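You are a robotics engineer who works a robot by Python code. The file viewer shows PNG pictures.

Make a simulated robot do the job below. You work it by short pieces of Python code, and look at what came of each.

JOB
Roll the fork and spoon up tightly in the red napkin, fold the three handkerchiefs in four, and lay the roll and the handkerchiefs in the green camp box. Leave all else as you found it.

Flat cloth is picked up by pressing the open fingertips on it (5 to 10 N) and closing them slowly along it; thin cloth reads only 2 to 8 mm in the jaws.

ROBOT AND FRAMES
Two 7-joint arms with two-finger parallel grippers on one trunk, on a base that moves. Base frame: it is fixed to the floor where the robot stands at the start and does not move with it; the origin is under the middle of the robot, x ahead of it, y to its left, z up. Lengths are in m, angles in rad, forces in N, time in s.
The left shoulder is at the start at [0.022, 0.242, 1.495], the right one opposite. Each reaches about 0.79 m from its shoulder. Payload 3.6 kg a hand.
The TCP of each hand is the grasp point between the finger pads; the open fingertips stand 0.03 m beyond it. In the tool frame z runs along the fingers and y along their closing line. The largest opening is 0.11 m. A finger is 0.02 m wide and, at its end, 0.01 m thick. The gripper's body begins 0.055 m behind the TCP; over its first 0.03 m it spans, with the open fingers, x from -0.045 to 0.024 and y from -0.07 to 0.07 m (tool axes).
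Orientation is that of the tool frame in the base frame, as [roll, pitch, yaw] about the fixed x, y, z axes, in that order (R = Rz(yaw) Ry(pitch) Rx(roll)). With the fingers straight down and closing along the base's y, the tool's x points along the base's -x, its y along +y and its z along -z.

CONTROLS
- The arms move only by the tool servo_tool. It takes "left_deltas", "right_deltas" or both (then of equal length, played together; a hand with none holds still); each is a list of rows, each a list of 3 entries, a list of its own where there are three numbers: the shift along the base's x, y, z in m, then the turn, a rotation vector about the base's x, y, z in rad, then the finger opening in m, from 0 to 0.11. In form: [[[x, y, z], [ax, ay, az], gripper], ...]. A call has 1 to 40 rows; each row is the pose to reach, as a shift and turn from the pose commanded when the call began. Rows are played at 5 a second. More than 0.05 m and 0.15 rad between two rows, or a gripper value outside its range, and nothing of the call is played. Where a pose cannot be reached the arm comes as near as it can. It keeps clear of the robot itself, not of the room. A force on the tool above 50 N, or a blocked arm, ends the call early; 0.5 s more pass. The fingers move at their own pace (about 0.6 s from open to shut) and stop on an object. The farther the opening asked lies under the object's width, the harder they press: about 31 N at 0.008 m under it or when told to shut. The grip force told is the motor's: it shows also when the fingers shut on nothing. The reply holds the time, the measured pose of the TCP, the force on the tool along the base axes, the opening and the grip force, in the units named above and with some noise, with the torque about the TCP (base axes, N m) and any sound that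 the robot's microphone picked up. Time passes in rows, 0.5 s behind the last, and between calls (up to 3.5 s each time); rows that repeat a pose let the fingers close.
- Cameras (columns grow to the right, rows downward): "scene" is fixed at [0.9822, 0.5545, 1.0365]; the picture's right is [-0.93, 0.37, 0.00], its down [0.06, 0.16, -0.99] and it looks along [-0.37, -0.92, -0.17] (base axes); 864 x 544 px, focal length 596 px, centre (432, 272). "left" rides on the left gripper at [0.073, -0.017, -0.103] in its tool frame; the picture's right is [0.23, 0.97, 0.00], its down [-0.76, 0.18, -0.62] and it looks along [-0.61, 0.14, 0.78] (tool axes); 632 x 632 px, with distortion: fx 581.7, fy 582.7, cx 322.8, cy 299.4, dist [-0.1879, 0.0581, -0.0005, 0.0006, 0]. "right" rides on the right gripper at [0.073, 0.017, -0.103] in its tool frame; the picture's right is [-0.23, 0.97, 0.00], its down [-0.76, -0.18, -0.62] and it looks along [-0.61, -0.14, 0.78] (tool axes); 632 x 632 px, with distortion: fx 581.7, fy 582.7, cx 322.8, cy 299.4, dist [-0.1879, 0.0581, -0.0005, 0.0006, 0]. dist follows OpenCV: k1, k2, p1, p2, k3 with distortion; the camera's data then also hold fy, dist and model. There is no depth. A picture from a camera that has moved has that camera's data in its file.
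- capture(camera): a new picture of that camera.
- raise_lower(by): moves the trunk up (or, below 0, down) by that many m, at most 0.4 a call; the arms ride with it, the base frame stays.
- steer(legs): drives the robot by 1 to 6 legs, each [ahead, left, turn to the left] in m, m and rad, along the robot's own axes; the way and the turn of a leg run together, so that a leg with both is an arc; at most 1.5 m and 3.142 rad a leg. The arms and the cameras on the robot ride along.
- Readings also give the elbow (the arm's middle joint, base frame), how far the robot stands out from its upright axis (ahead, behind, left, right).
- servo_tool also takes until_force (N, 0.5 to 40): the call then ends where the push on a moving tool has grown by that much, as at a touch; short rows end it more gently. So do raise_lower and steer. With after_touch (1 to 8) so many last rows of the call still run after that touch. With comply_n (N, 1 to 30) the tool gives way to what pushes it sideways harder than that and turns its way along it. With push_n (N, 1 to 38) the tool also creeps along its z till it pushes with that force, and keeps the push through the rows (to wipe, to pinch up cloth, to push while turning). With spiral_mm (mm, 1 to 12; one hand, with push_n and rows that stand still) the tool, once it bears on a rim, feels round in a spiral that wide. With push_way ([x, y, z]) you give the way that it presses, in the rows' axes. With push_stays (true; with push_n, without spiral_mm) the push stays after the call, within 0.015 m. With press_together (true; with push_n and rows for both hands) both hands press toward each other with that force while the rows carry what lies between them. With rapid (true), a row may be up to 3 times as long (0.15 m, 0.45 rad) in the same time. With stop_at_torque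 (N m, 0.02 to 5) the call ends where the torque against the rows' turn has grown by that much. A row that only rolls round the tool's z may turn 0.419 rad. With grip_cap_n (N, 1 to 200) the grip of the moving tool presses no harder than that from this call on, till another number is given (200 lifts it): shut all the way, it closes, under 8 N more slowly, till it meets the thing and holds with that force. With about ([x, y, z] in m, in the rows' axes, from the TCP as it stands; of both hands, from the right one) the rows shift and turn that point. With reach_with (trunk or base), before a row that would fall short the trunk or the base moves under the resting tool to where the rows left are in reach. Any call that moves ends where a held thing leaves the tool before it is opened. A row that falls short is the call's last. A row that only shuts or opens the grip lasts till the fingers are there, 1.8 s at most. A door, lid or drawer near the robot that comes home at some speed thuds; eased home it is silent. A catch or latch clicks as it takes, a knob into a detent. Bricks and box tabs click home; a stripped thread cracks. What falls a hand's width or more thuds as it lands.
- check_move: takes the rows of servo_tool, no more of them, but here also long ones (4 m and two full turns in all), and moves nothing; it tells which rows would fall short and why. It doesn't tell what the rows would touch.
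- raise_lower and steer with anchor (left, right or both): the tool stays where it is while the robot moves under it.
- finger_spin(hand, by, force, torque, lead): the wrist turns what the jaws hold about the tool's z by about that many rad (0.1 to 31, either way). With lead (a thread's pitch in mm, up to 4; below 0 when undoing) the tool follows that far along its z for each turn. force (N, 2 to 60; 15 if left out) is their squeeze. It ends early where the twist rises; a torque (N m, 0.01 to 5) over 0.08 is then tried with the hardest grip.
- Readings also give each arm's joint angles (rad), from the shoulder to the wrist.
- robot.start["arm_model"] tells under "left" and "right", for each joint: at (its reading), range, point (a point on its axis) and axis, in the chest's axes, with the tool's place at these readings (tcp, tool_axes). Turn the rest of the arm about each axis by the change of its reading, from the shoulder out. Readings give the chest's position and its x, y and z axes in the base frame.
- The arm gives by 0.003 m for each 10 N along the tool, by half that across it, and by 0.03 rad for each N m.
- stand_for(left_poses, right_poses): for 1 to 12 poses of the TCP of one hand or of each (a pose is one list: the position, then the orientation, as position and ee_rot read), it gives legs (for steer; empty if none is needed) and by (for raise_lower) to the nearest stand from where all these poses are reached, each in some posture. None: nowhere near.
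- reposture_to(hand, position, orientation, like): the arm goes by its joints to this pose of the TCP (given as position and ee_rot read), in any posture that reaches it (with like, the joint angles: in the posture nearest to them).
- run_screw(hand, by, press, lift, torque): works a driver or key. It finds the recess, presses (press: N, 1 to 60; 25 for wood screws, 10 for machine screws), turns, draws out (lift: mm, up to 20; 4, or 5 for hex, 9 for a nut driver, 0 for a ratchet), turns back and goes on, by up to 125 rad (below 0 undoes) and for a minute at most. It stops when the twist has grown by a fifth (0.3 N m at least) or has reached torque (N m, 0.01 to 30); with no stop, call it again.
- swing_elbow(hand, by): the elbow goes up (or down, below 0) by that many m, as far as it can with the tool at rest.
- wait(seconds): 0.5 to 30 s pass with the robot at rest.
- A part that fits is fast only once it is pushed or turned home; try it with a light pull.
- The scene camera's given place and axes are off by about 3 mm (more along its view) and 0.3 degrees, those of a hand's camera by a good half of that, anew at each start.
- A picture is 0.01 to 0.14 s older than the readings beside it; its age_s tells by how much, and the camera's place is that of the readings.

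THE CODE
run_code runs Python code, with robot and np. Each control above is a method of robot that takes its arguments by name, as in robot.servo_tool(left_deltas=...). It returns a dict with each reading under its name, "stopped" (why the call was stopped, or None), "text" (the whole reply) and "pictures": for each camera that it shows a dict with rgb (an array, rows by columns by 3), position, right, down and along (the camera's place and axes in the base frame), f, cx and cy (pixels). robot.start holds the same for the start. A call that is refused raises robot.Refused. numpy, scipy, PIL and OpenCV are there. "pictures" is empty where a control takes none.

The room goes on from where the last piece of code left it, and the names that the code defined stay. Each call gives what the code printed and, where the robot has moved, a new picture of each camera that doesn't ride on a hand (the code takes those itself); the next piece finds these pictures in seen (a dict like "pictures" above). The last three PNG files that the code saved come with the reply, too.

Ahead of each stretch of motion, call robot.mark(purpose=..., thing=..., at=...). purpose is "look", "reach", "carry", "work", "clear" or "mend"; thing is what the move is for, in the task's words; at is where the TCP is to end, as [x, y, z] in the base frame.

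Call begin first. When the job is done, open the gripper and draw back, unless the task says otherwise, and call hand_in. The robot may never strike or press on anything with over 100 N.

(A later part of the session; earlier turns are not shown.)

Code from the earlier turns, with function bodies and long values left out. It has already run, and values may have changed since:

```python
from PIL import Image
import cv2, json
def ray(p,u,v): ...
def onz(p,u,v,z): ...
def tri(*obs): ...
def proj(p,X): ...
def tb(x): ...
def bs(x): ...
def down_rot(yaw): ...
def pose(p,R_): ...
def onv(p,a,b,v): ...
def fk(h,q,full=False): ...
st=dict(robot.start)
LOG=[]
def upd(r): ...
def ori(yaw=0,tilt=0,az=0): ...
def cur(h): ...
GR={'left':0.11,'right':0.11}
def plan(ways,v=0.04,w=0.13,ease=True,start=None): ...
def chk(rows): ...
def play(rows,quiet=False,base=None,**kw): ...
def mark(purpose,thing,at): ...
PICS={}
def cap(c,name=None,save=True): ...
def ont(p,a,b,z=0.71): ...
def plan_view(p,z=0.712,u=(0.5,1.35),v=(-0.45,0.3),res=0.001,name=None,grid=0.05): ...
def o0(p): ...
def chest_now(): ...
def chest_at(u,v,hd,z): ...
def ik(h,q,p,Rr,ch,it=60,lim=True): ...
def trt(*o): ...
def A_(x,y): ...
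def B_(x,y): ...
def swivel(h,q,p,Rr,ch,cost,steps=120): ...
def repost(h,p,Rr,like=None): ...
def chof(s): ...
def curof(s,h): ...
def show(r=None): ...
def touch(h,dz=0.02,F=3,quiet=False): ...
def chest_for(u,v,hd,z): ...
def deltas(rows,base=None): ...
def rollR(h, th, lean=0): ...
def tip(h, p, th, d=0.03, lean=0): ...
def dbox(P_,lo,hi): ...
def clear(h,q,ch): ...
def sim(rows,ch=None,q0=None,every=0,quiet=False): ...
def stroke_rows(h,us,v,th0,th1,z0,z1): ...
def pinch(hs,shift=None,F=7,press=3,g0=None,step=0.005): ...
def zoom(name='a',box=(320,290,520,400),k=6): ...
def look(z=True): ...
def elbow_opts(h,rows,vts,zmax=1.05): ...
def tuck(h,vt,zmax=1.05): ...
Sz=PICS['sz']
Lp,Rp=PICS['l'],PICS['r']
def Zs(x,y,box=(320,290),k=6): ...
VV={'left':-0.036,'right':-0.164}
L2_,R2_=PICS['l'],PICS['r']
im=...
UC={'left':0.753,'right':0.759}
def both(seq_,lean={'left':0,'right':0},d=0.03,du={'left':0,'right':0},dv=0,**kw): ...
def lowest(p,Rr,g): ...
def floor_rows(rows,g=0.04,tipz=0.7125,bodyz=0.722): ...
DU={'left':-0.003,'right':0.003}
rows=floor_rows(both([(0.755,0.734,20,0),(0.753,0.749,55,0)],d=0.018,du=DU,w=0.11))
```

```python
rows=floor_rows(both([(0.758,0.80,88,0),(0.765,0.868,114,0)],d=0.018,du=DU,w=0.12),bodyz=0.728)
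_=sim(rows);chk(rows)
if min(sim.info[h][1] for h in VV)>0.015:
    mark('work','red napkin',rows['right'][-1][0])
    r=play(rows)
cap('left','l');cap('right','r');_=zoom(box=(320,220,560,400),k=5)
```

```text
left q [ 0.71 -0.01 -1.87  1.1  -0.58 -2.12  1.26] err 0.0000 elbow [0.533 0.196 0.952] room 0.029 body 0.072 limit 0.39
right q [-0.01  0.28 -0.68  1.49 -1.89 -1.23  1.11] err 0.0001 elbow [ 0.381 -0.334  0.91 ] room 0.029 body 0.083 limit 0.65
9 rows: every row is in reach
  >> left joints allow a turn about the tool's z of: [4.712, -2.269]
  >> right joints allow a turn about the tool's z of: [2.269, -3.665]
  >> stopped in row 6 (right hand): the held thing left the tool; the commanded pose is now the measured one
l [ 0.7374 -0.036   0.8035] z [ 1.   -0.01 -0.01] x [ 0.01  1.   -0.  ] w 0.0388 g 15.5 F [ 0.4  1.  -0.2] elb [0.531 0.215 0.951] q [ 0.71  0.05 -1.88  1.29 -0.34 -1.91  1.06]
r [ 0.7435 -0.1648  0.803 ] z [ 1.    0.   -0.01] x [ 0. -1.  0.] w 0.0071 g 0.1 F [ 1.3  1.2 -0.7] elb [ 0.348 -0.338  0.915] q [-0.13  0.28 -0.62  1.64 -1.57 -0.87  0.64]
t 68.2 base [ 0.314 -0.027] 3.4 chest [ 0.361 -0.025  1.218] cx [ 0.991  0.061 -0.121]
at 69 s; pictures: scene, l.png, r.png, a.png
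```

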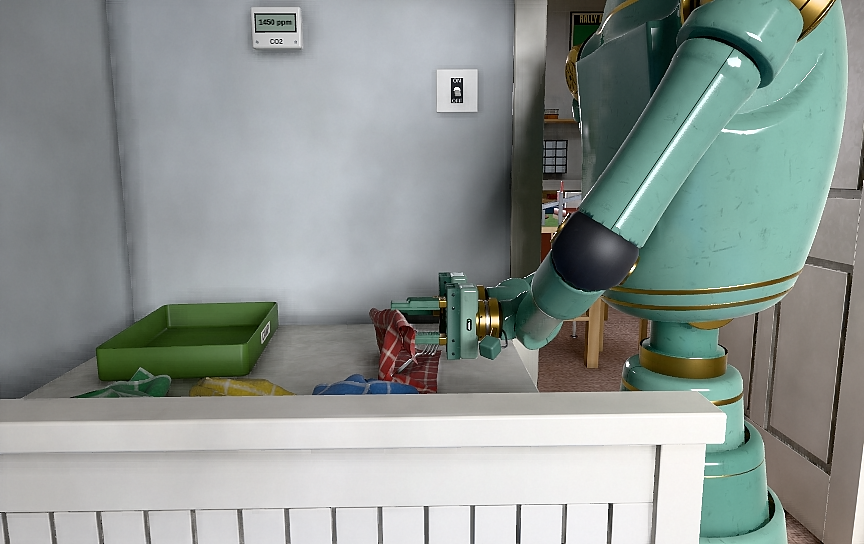

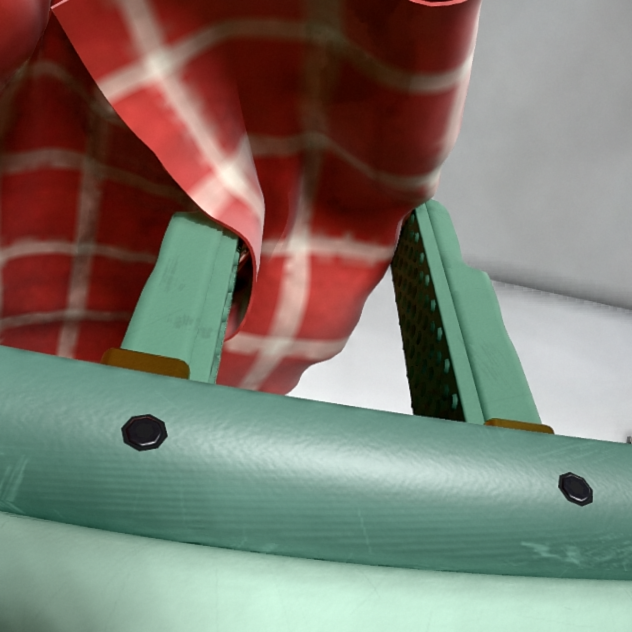

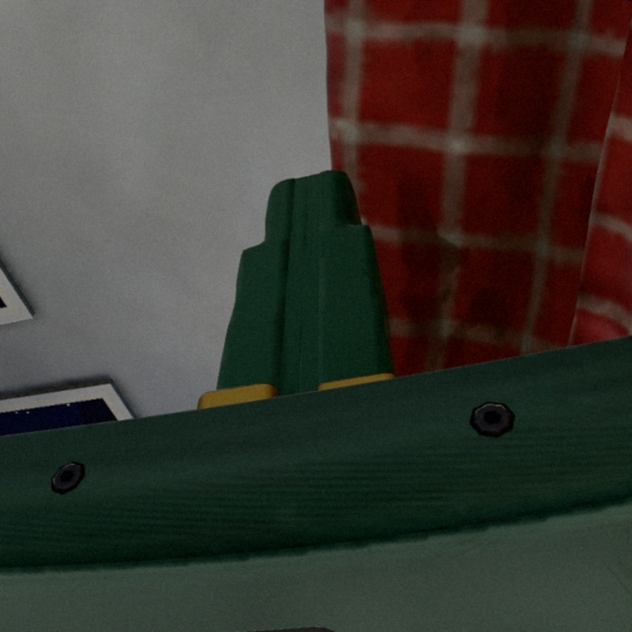

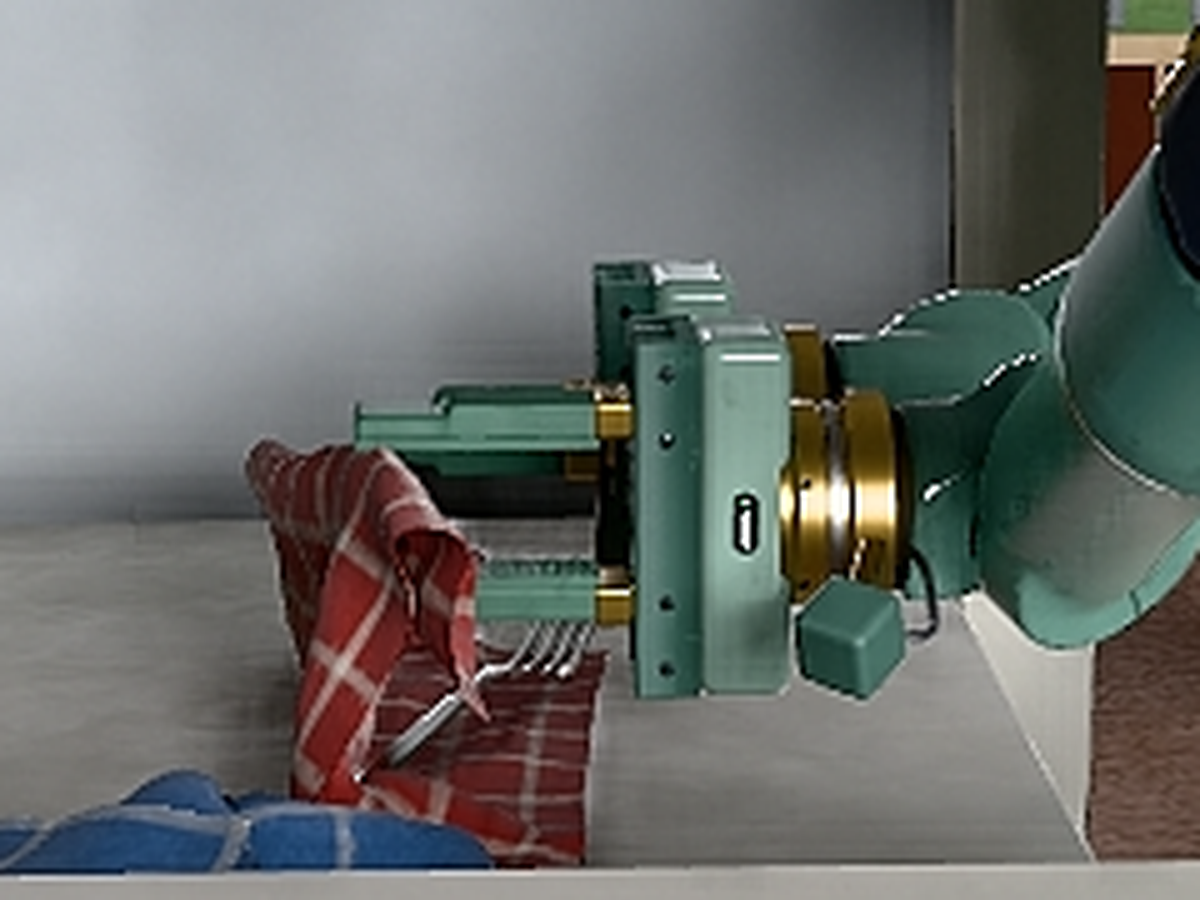

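```python
print(LOG[-1]['text'].split('stops so far')[-1])
Sz=PICS['sz']
for nm,(x,y) in dict(fork_end=(362,778),fork_neck=(485,675),tail_right=(606,653),tail_mid=(588,800)).items(): print(nm,ont(Sz,*Zs(x,y,(320,220),5),0.712 if 'neck' not in nm else 0.721))
GR['right']=0.007
rows=plan({'left':[(*tip('left',[0.785,-0.036,0.792],60,0.018),0),(*tip('left',[0.822,-0.036,0.768],28,0.018),0)],
           'right':[(*tip('right',[0.735,-0.168,0.80],55),0.02),(*tip('right',[0.715,-0.170,0.79],14),0.032)]},w=0.13)
_=sim(rows);chk(rows)
if min(sim.info[h][1] for h in VV)>0.015:
    mark('mend','fork',rows['right'][-1][0])
    r=play(rows)
cap('left','l');cap('right','r');_=zoom(box=(300,260,540,400),k=5)
```

```text
: 1
stopped in row 6 (right hand): the held thing left the tool; the commanded pose is now the measured one
fork_end [ 0.7693 -0.0533  0.712 ]
fork_neck [ 0.73   -0.1325  0.721 ]
tail_right [ 0.6859 -0.1863  0.712 ]
tail_mid [ 0.6973 -0.0312  0.712 ]
left q [ 1.    0.06 -1.53  1.3   0.85 -1.5   0.21] err 0.0000 elbow [0.608 0.221 1.018] room 0.070 body 0.076 limit 0.46
right q [ 0.03 -0.15 -0.17  2.08  0.56 -2.21 -0.66] err 0.0001 elbow [ 0.392 -0.213  0.907] room 0.070 body 0.005 limit 0.25
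11 rows: every row is in reach
  >> left joints allow a turn about the tool's z of: [3.665, -2.793]
  >> right joints allow a turn about the tool's z of: [0.0, -2.618]
l [ 0.8133 -0.0368  0.7842] z [ 0.47 -0.01 -0.88] x [ 0.    1.   -0.01] w 0.0388 g 14.8 F [ 0.4  0.  -0.3] elb [0.607 0.222 1.016] q [ 0.99  0.06 -1.51  1.31  0.85 -1.5   0.2 ]
r [ 0.7079 -0.1699  0.8189] z [ 0.24  0.   -0.97] x [-0. -1. -0.] w 0.032 g 0.0 F [ 0.1  0.  -0.1] elb [ 0.398 -0.237  0.904] q [ 0.05 -0.07 -0.22  2.08  0.66 -2.24 -0.55]
t 71.8 base [ 0.314 -0.027] 3.4 chest [ 0.361 -0.025  1.218] cx [ 0.991  0.061 -0.121]
at 72 s; pictures: scene, l.png, r.png, a.png
```

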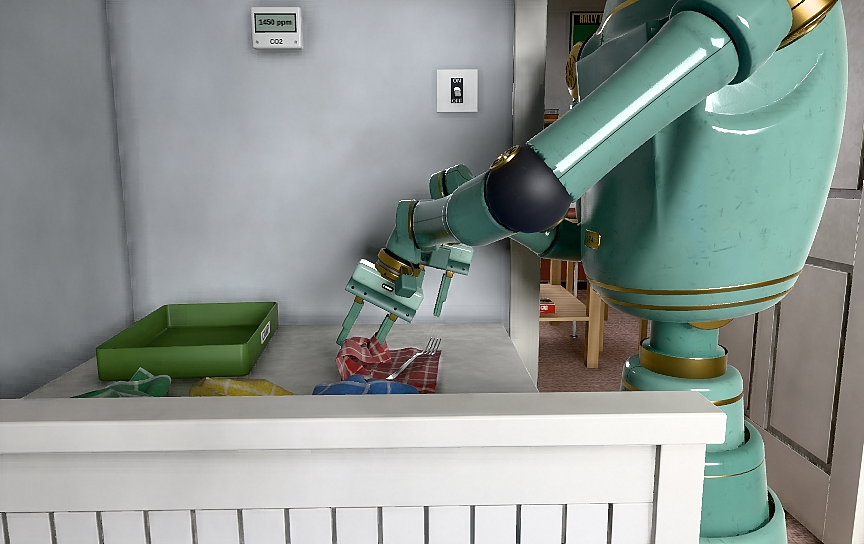

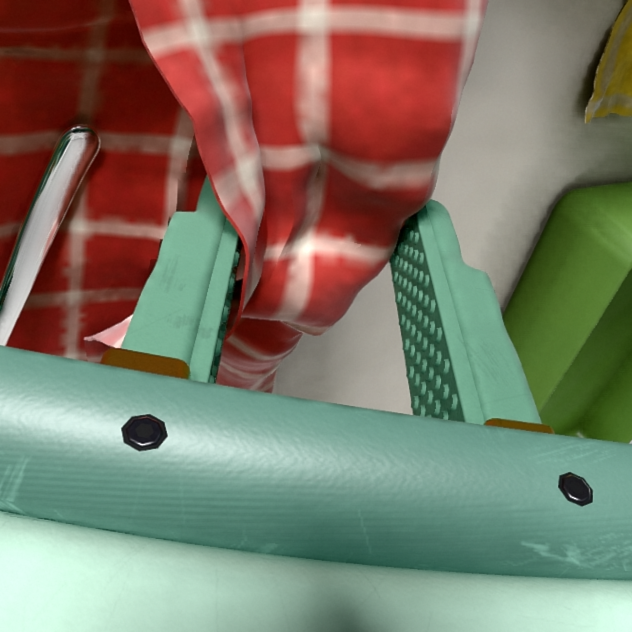

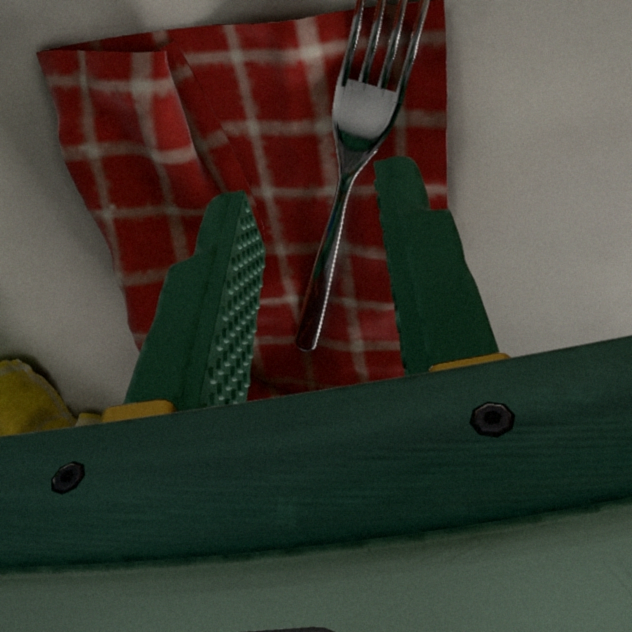

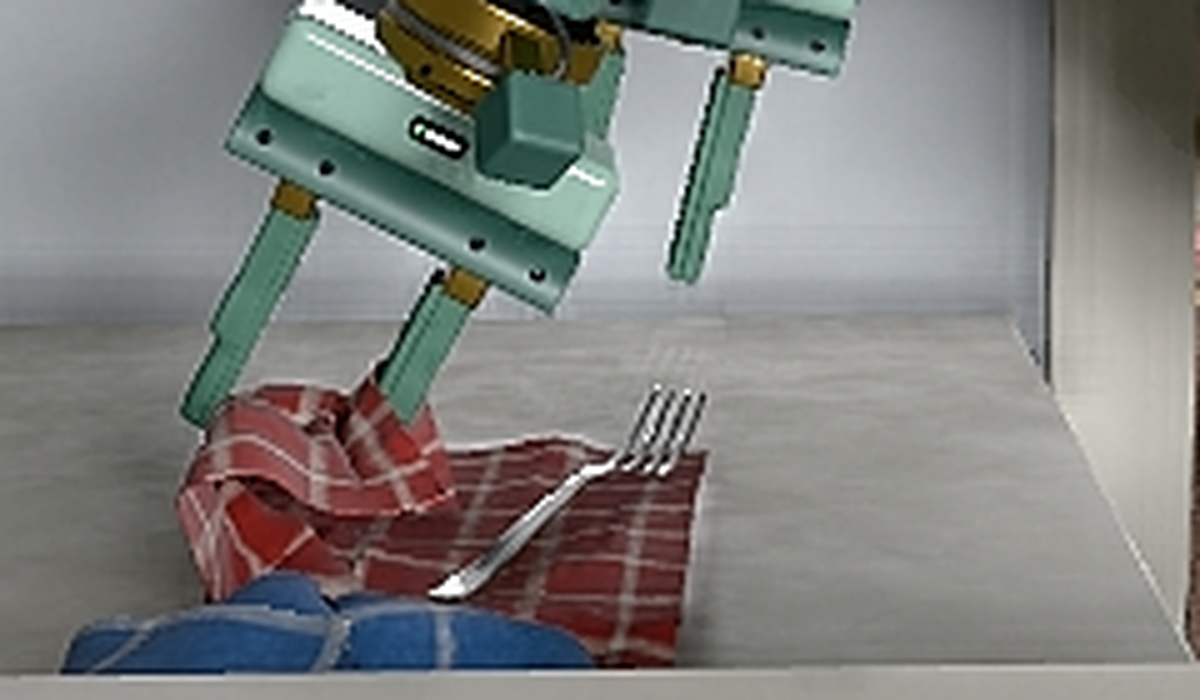

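```python
Lp,Rp,Sz=PICS['l'],PICS['r'],PICS['sz']
def bright(p,g=0.7):
    q=dict(p);q['rgb']=(255*(p['rgb']/255.)**g).astype(np.uint8);return q
im=np.hstack([plan_view(bright(p_),0.712,(0.62,0.92),(-0.27,0.08),0.0005,grid=0.02) for p_ in (Lp,Rp)])
Image.fromarray(im).save('a.png')
Image.fromarray(bright(Rp)['rgb']).resize((1264,1264),Image.LANCZOS).save('b.png')
print('fork end',trt((Lp,82,130),(Rp,306,347),(Sz,*Zs(440,594,(300,260),5))))
print('fork neck',trt((Rp,349,178),(Sz,*Zs(590,470,(300,260),5))))
print('tail right corner',ont(Sz,*Zs(706,452,(300,260),5),0.7095))
```

```text
fork end (array([ 0.7755, -0.0386,  0.7108]), [0.0019, 0.0015, 0.0011])
fork neck (array([ 0.729 , -0.1411,  0.7203]), [0.0008, 0.0008])
tail right corner [ 0.6855 -0.1956  0.7095]
at 72 s; pictures: a.png, b.png
```

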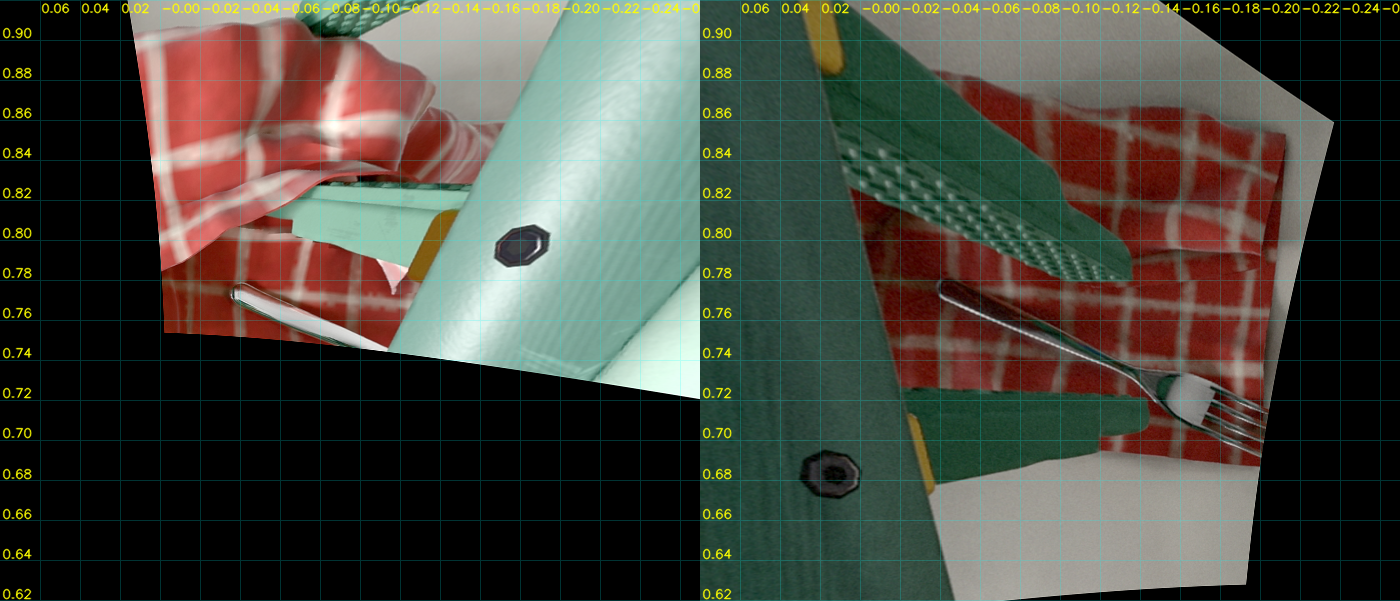

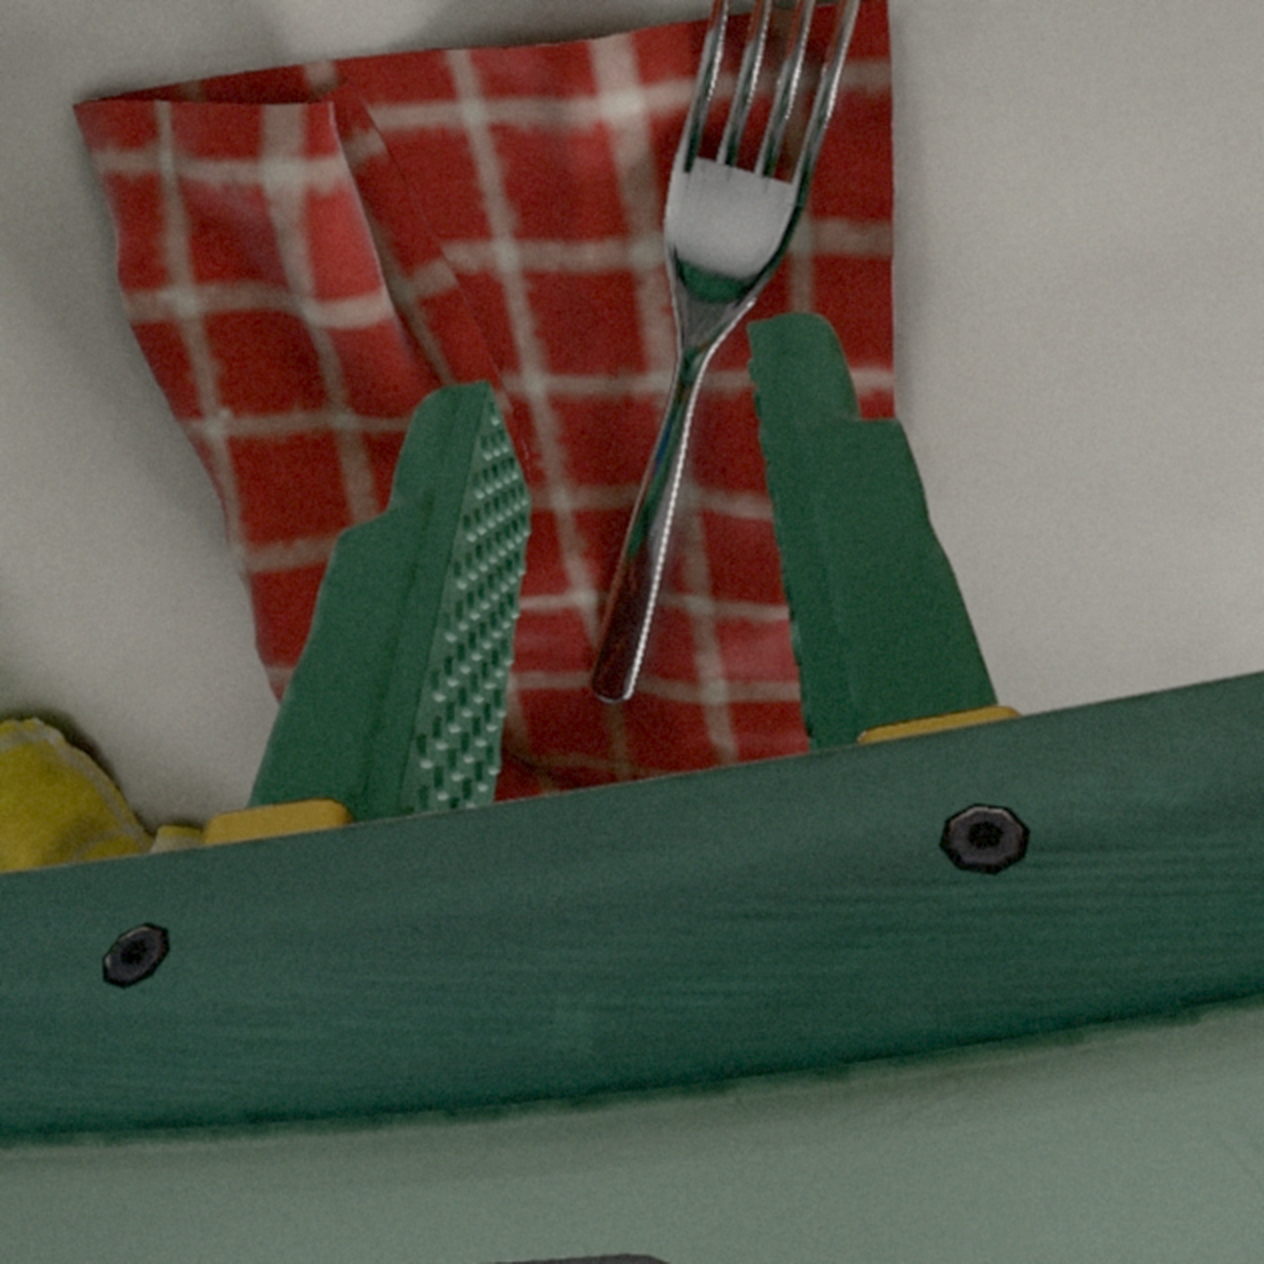

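```python
RF=ori(88,14,88)
def tcp_for(p,Rr,d=0.03): return np.array(p,float)-d*Rr.as_matrix()[:,2]
pf=np.array([0.7355,-0.126,0.7145])
rows=plan({'right':[(tcp_for(pf+[0,-0.004,0.03],RF),RF,0.032),(tcp_for(pf,RF),RF,0.03,3)]},v=0.03)
_=sim(rows);chk(rows)
mark('mend','fork',rows['right'][-1][0])
r=play(rows)
cap('right','r')
```

```text
right q [ 0.21 -0.11 -0.09  1.64  0.84 -2.08 -0.65] err 0.0000 elbow [ 0.448 -0.224  0.91 ] room 0.090 body 0.024 limit 0.24
6 rows: every row is in reach
  >> right joints allow a turn about the tool's z of: [0.175, -2.793]
l [ 0.8133 -0.0366  0.7842] z [ 0.47 -0.01 -0.88] x [ 0.    1.   -0.01] w 0.0388 g 14.5 F [ 0.2 -0.  -0.1] elb [0.607 0.222 1.016] q [ 0.99  0.06 -1.51  1.31  0.84 -1.5   0.2 ]
r [ 0.7347 -0.1339  0.7431] z [ 0.01  0.24 -0.97] x [-0.03 -0.97 -0.24] w 0.0291 g 0.0 F [-0.3 -0.1  0.2] elb [ 0.45  -0.241  0.908] q [ 0.21 -0.05 -0.15  1.64  0.89 -2.06 -0.61]
t 73.6 base [ 0.314 -0.027] 3.4 chest [ 0.361 -0.025  1.218] cx [ 0.991  0.061 -0.121]
at 74 s; pictures: scene, r.png
```

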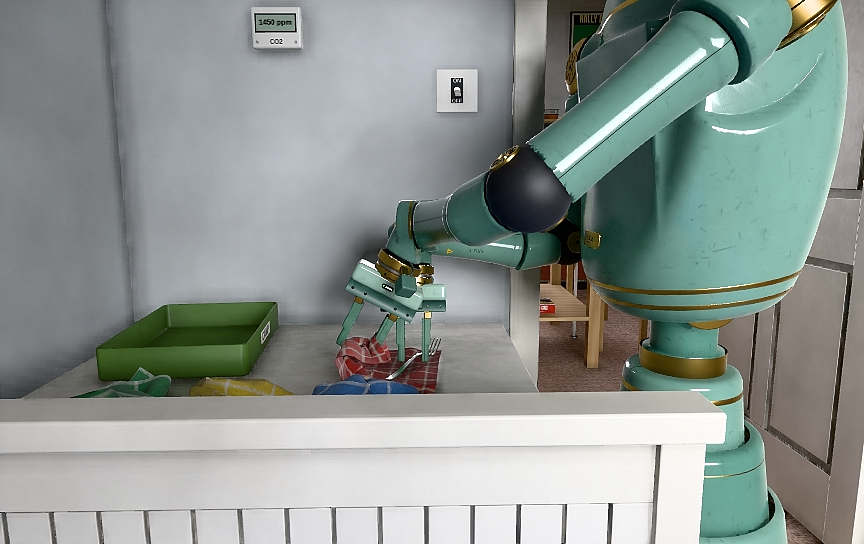

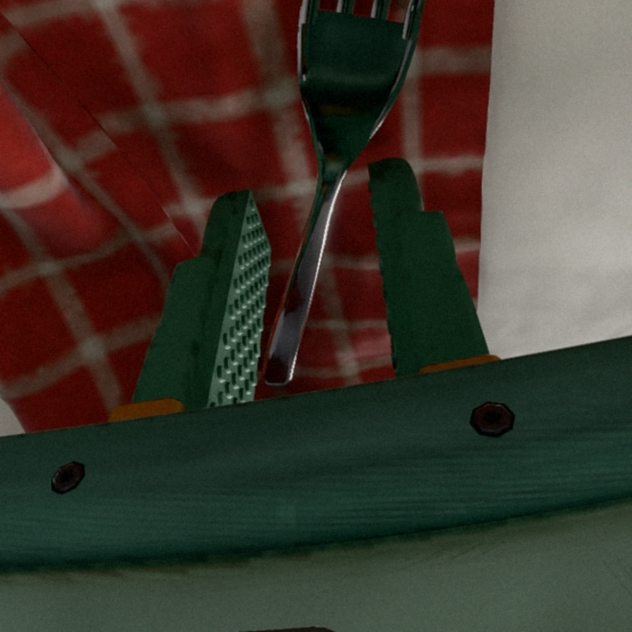

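```python
p,Rr=cur('right')
r=play({'right':[(p,Rr,0.02),(p,Rr,0.0),(p,Rr,0.0)]},grip_cap_n=15,quiet=True)
r=touch('right',0.008,3.0)
p,Rr=cur('right')
if st['right_contact_force'][2]>1.5 and st['right_width']>0.003:
    e=p+[-0.104,-0.046,-0.0008]
    rows=plan({'right':[(p*0.5+e*0.5,None,0,5),(e,None,0,5)],'left':[(*tip('left',[0.795,-0.036,0.75],14,0.018),0),(*tip('left',[0.762,-0.036,0.7315],0,0.018),0)]})
    _=sim(rows)
    if min(sim.info[h][1] for h in VV)>0.015:
        mark('mend','red napkin',e)
        r=play(rows)
cap('left','l');cap('right','r');_=zoom(box=(320,280,540,400),k=5)
```

```text
>> right joints allow a turn about the tool's z of: [0.175, -2.793]
  >> stopped in row 2 (right hand): the force on the tool changed by as much as was asked; the commanded pose now lies on the row's line, as far along as the tool got
l [ 0.8131 -0.0366  0.7842] z [ 0.47 -0.01 -0.88] x [ 0.    1.   -0.01] w 0.0388 g 15.1 F [ 0.2  0.1 -0.1] elb [0.607 0.222 1.016] q [ 0.99  0.06 -1.51  1.31  0.84 -1.5   0.2 ]
r [ 0.7353 -0.1332  0.7434] z [ 0.01  0.24 -0.97] x [-0.03 -0.97 -0.24] w 0.0065 g 26.2 F [-0.4 -0.3  1.7] elb [ 0.451 -0.24   0.909] q [ 0.21 -0.06 -0.15  1.64  0.89 -2.06 -0.6 ]
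t 76.2 base [ 0.314 -0.027] 3.4 chest [ 0.361 -0.025  1.218] cx [ 0.991  0.061 -0.121]
right q [-0.13  0.02 -0.1   2.    0.94 -2.08 -0.63] err 0.0002 elbow [ 0.345 -0.273  0.907] room 0.086 body 0.043 limit 0.35
left q [ 0.97 -0.03 -1.41  1.07  1.34 -1.65 -0.03] err 0.0000 elbow [0.604 0.195 1.014] room 0.155 body 0.100 limit 0.37
  >> left joints allow a turn about the tool's z of: [2.967, -3.142]
  >> right joints allow a turn about the tool's z of: [0.175, -2.793]
l [ 0.7623 -0.0359  0.7501] z [-0.  0. -1.] x [0. 1. 0.] w 0.0388 g 15.2 F [ 0.2 -0.2  0.2] elb [0.602 0.195 1.013] q [ 0.96 -0.03 -1.39  1.08  1.34 -1.66 -0.03]
r [ 0.6312 -0.1796  0.7439] z [ 0.01  0.24 -0.97] x [-0.03 -0.97 -0.24] w 0.0065 g 26.3 F [0.9 0.1 4. ] elb [ 0.343 -0.273  0.908] q [-0.14  0.03 -0.1   2.    0.94 -2.08 -0.63]
t 78.6 base [ 0.314 -0.027] 3.4 chest [ 0.361 -0.025  1.219] cx [ 0.991  0.061 -0.121]
at 79 s; pictures: scene, l.png, r.png, a.png
```

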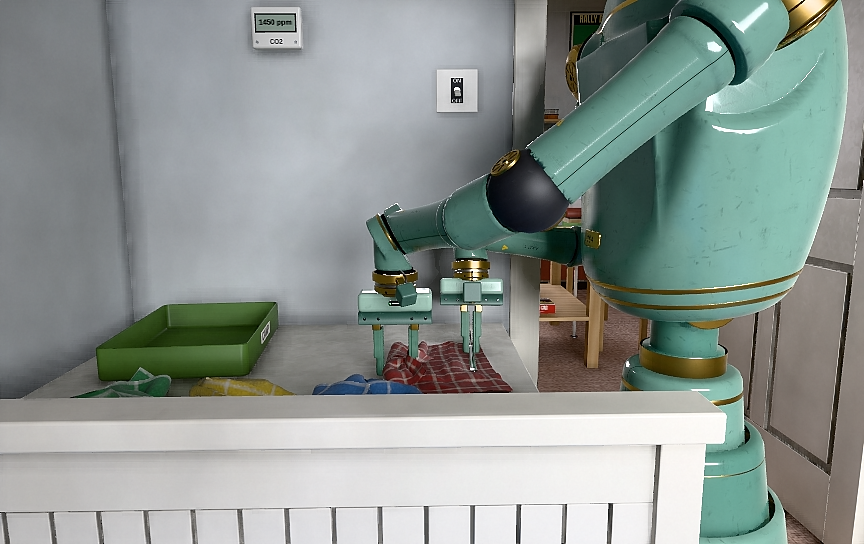

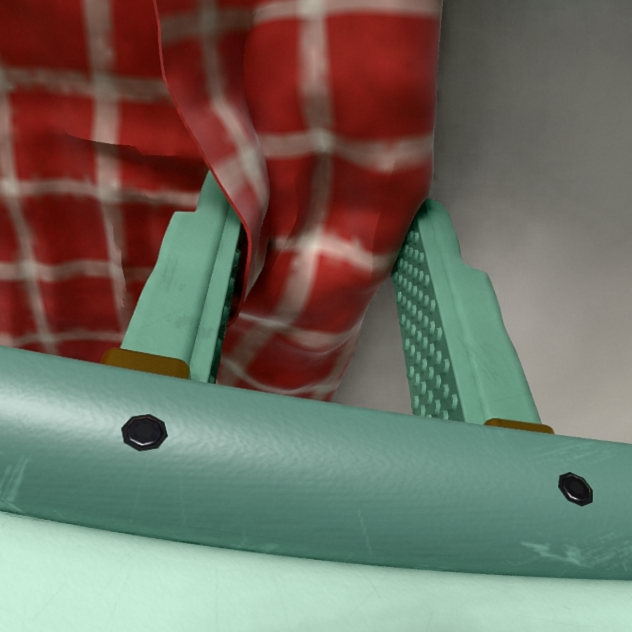

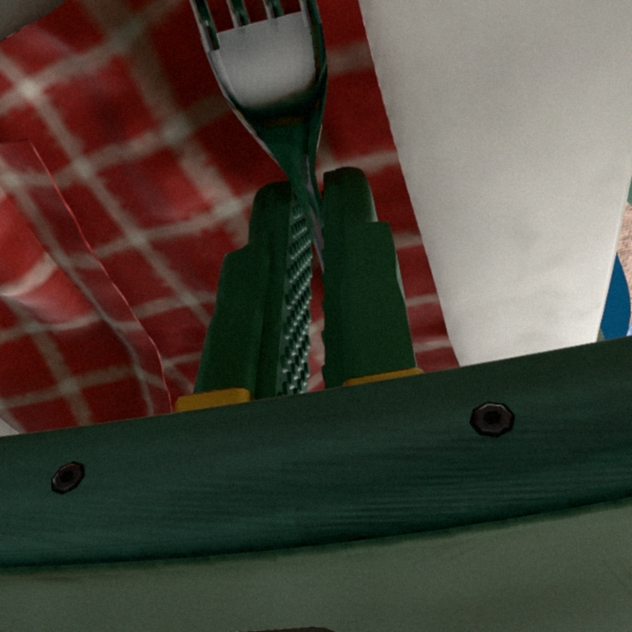

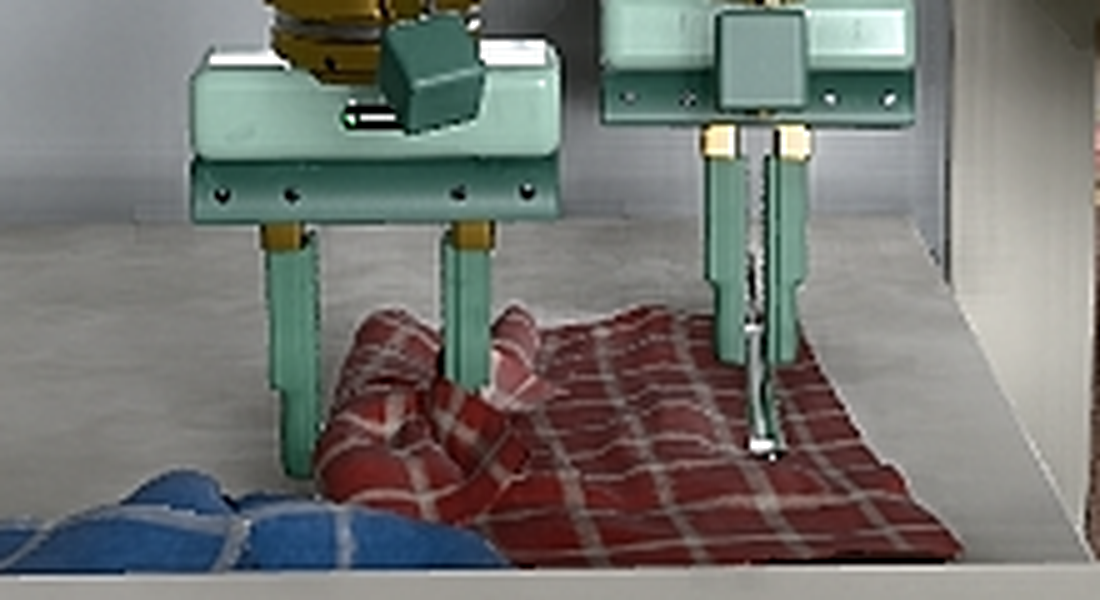

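```python
pl,Rl=cur('left');pr,Rr=cur('right')
rows=plan({'left':[(pl-[0,0,0.006],None,0,1),(None,None,0.046,1),(pl+[-0.002,0,-0.004],None,0.052,1),(pl+[-0.01,0.012,0.10],None,0.05,3)],
           'right':[(pr+[0,0,0.004],None,0),(pr+[0,0,0.012],None,0),(pr+[0,-0.003,0.022],None,0),(pr+[0.03,-0.025,0.085],None,0)]})
_=sim(rows)
mark('mend','red napkin',rows['left'][-1][0])
if min(sim.info[h][1] for h in VV)>0.015: r=play(rows)
cap('left','l');cap('right','r',save=False);_=zoom(box=(320,280,540,400),k=5)
Lp,Rp,Sz=PICS['l'],PICS['r'],PICS['sz']
im=np.hstack([plan_view(bright(p_),0.715,(0.55,0.85),(-0.27,0.08),0.0005,grid=0.02) for p_ in (Lp,Rp)])
Image.fromarray(im).save('b.png')
```

```text
left q [ 1.08  0.1  -1.35  1.44  1.6  -1.99  0.28] err 0.0001 elbow [0.625 0.236 1.042] room 0.153 body 0.098 limit 0.36
right q [ 0.02 -0.09  0.06  2.17  1.41 -2.79 -0.24] err 0.0001 elbow [ 0.391 -0.238  0.905] room 0.087 body 0.027 limit 0.07
  >> left joints allow a turn about the tool's z of: [3.142, -2.618]
  >> right joints allow a turn about the tool's z of: [0.349, -2.793]
l [ 0.7521 -0.0238  0.8499] z [-0. -0. -1.] x [-0.  1. -0.] w 0.0495 g 0.0 F [ 0.5 -0.2  0.6] elb [0.627 0.239 1.045] q [ 1.1   0.11 -1.37  1.45  1.61 -1.97  0.29]
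r [ 0.661  -0.2043  0.8282] z [ 0.01  0.24 -0.97] x [-0.03 -0.97 -0.24] w 0.0065 g 26.5 F [-0.5 -0.1 -0.2] elb [ 0.392 -0.262  0.902] q [ 0.02 -0.01  0.01  2.17  1.44 -2.74 -0.19]
t 80.5 base [ 0.314 -0.027] 3.4 chest [ 0.361 -0.025  1.218] cx [ 0.991  0.061 -0.121]
at 80 s; pictures: scene, l.png, a.png, b.png
```

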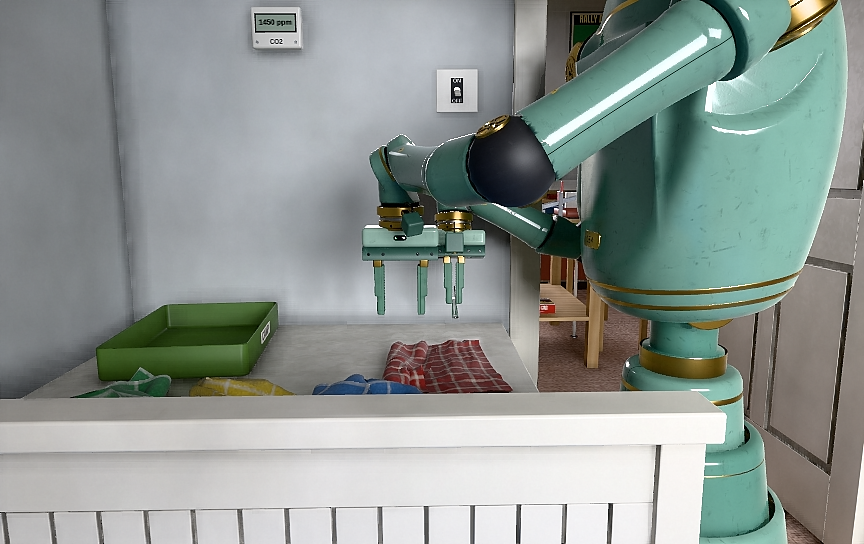

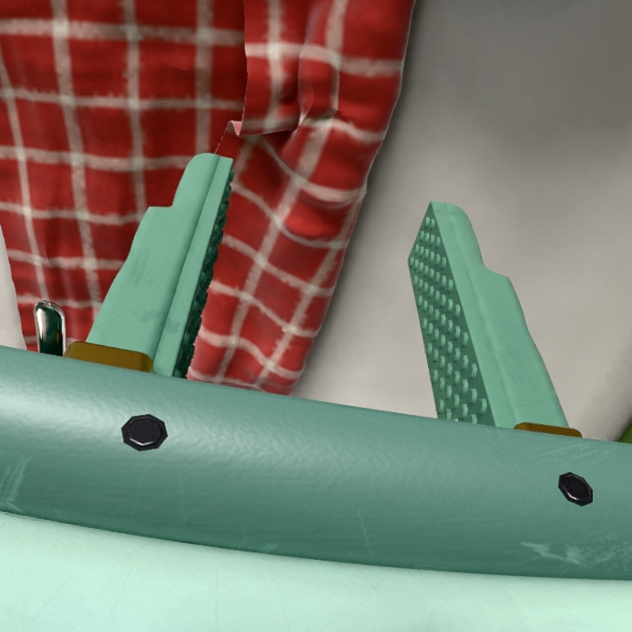

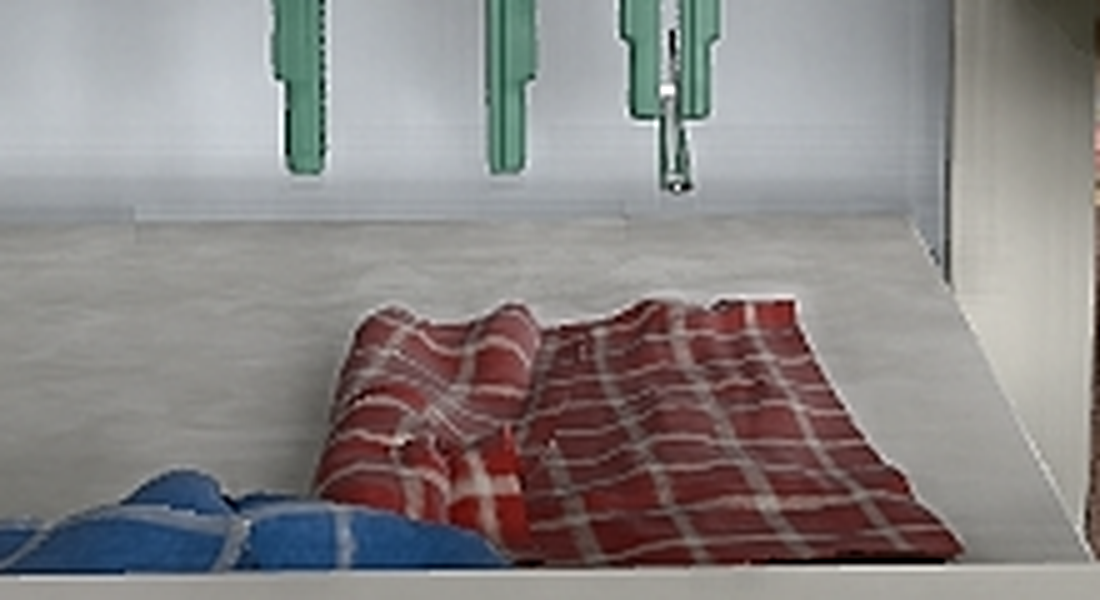

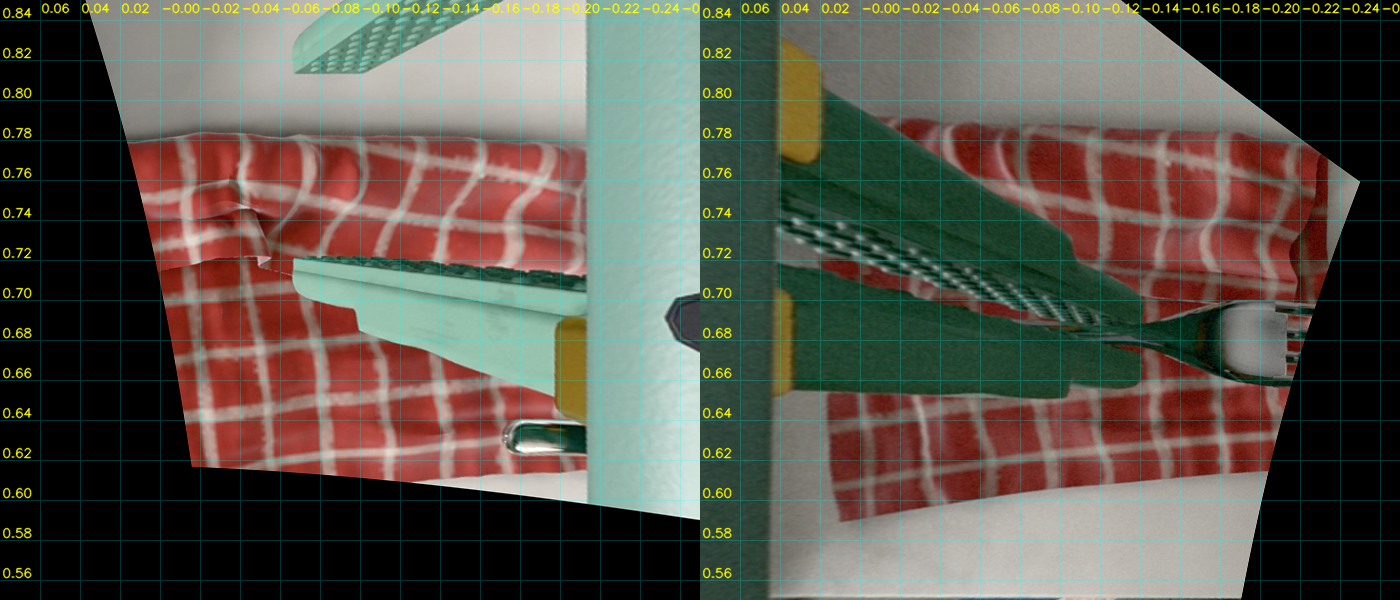

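```python
def Zz(x,y): return (Sz,*Zs(x,y,(320,280),5))
print('pleat tip',trt((Lp,231,122),Zz(507,427)),trt((Lp,238,133),Zz(507,427)))
print('pleat back',trt((Lp,312,121),Zz(405,440)),trt((Lp,298,127),Zz(440,440)))
for v_ in(-0.19,-0.205): print('ridge',onv(*Zz(515,305),v_),'loop',onv(*Zz(390,308),v_))
Image.fromarray(bright(Lp)['rgb']).crop((150,0,450,400)).resize((900,1200),Image.LANCZOS).save('a.png')
Image.fromarray(bright(Rp,0.6)['rgb']).crop((0,0,400,440)).resize((1100,1210),Image.LANCZOS).save('b.png')
```

```text
pleat tip (array([ 0.7208, -0.0422,  0.7326]), [0.0019, 0.0019]) (array([ 0.7225, -0.0472,  0.7308]), [0.0002, 0.0002])
pleat back (array([ 0.7526, -0.0358,  0.7304]), [0.0022, 0.0022]) (array([ 0.7447, -0.04  ,  0.7291]), [0.0008, 0.0008])
ridge [ 0.719 -0.19   0.729] loop [ 0.765 -0.19   0.728]
ridge [ 0.719 -0.205  0.725] loop [ 0.765 -0.205  0.724]
at 80 s; pictures: a.png, b.png
```

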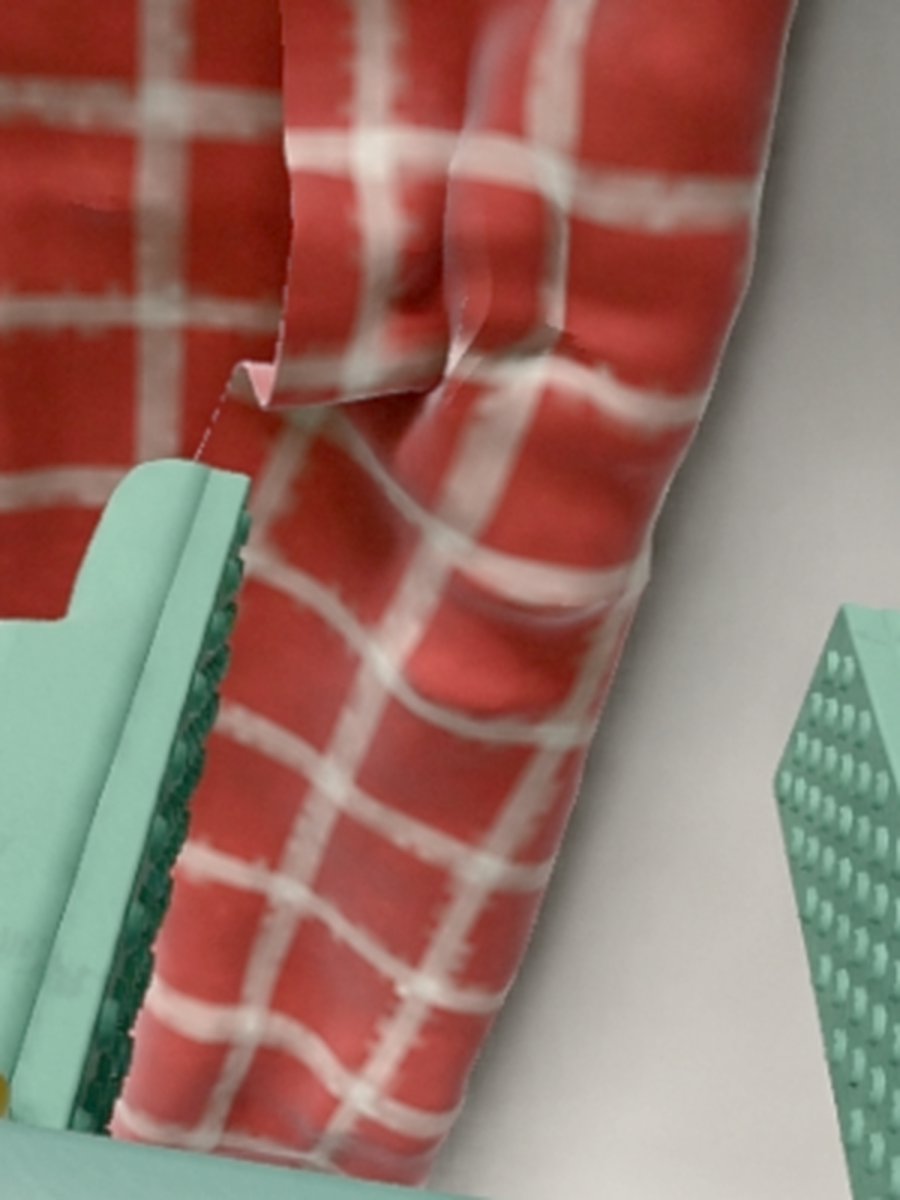

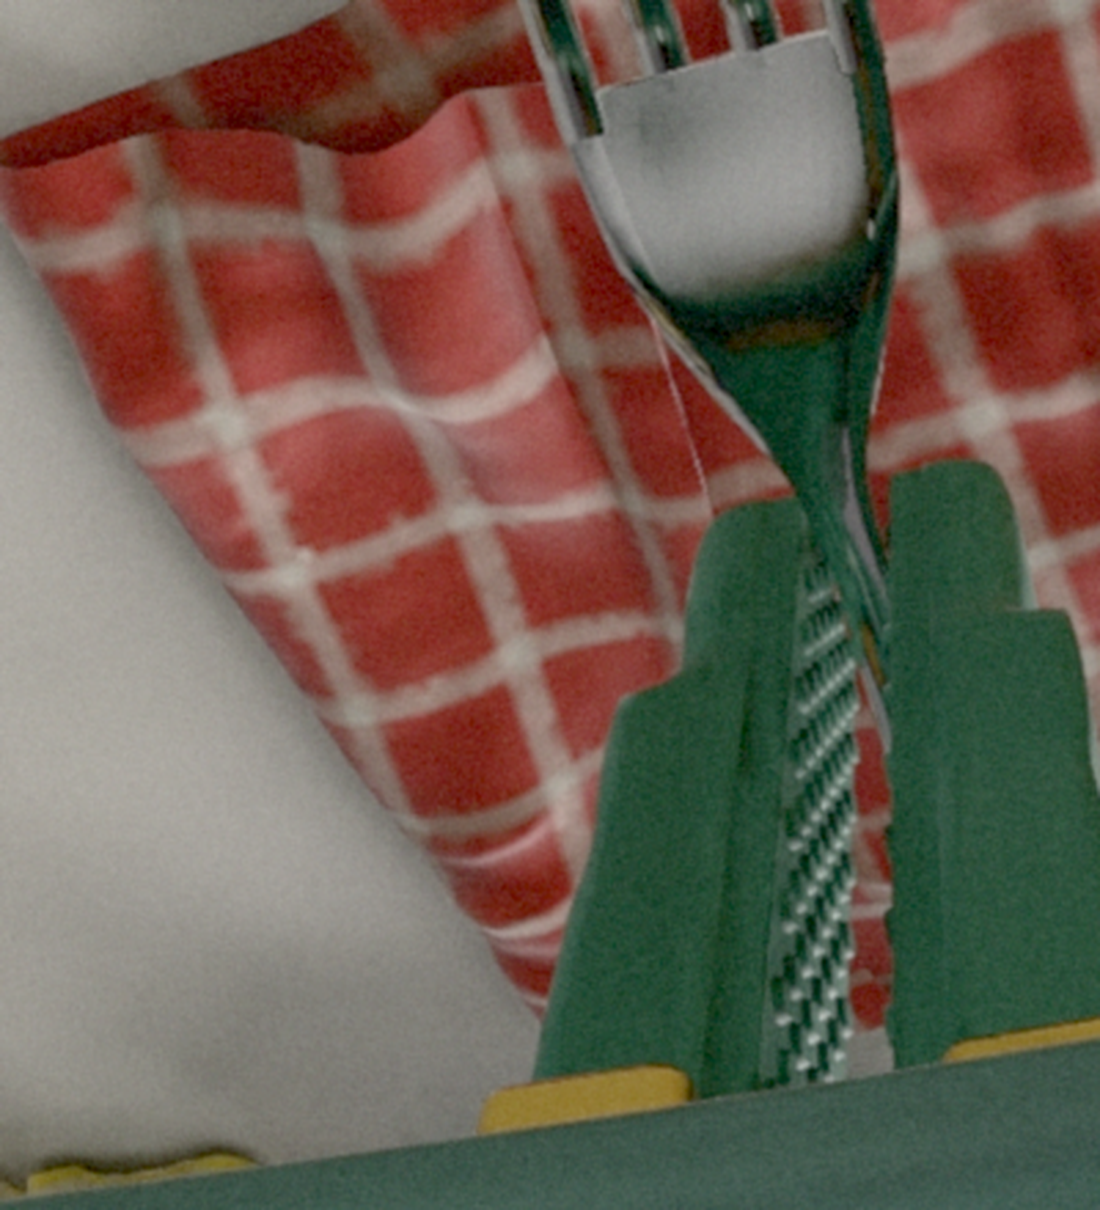

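```python
RL=ori(-175)
pp=np.array([0.727,-0.043,0.7145])
rows=plan({'left':[(tcp_for(pp+[0,0,0.045],ori(-170)),ori(-170),0.04),(tcp_for(pp+[0,0,0.022],RL),RL,0.038,2)]},w=0.145)
_=sim(rows);chk(rows)
mark('mend','red napkin',tcp_for(pp,RL))
r=play(rows)
Lp=cap('left','l')
def marks(p,pts,name):
    im=p['rgb'].copy()
    for X in pts: cv2.drawMarker(im,tuple(int(round(a)) for a in proj(p,bs(X))[0]),(0,255,255),cv2.MARKER_CROSS,10,1)
    Image.fromarray(im).save(name+'.png')
marks(Lp,[(0.7225,-0.047,0.731),(0.745,-0.04,0.729)],'l')
```

```text
left q [ 0.96  0.03 -1.45  1.29  1.38 -1.75 -1.32] err 0.0002 elbow [0.602 0.213 1.01 ] room 0.149 body 0.109 limit 0.43
12 rows: every row is in reach
  >> left joints allow a turn about the tool's z of: [1.571, -4.538]
l [ 0.7273 -0.0435  0.7666] z [ 0.01 -0.   -1.  ] x [1.   0.09 0.01] w 0.0374 g 0.0 F [ 0.3 -0.1  0.5] elb [0.603 0.214 1.012] q [ 0.97  0.03 -1.46  1.29  1.38 -1.73 -1.32]
r [ 0.6609 -0.2041  0.8279] z [ 0.01  0.24 -0.97] x [-0.03 -0.97 -0.24] w 0.0065 g 26.7 F [-0.5 -0.2 -0.5] elb [ 0.392 -0.262  0.902] q [ 0.02 -0.01  0.01  2.17  1.44 -2.74 -0.19]
t 83.4 base [ 0.314 -0.027] 3.4 chest [ 0.361 -0.025  1.218] cx [ 0.991  0.061 -0.121]
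at 83 s; pictures: scene, l.png
```

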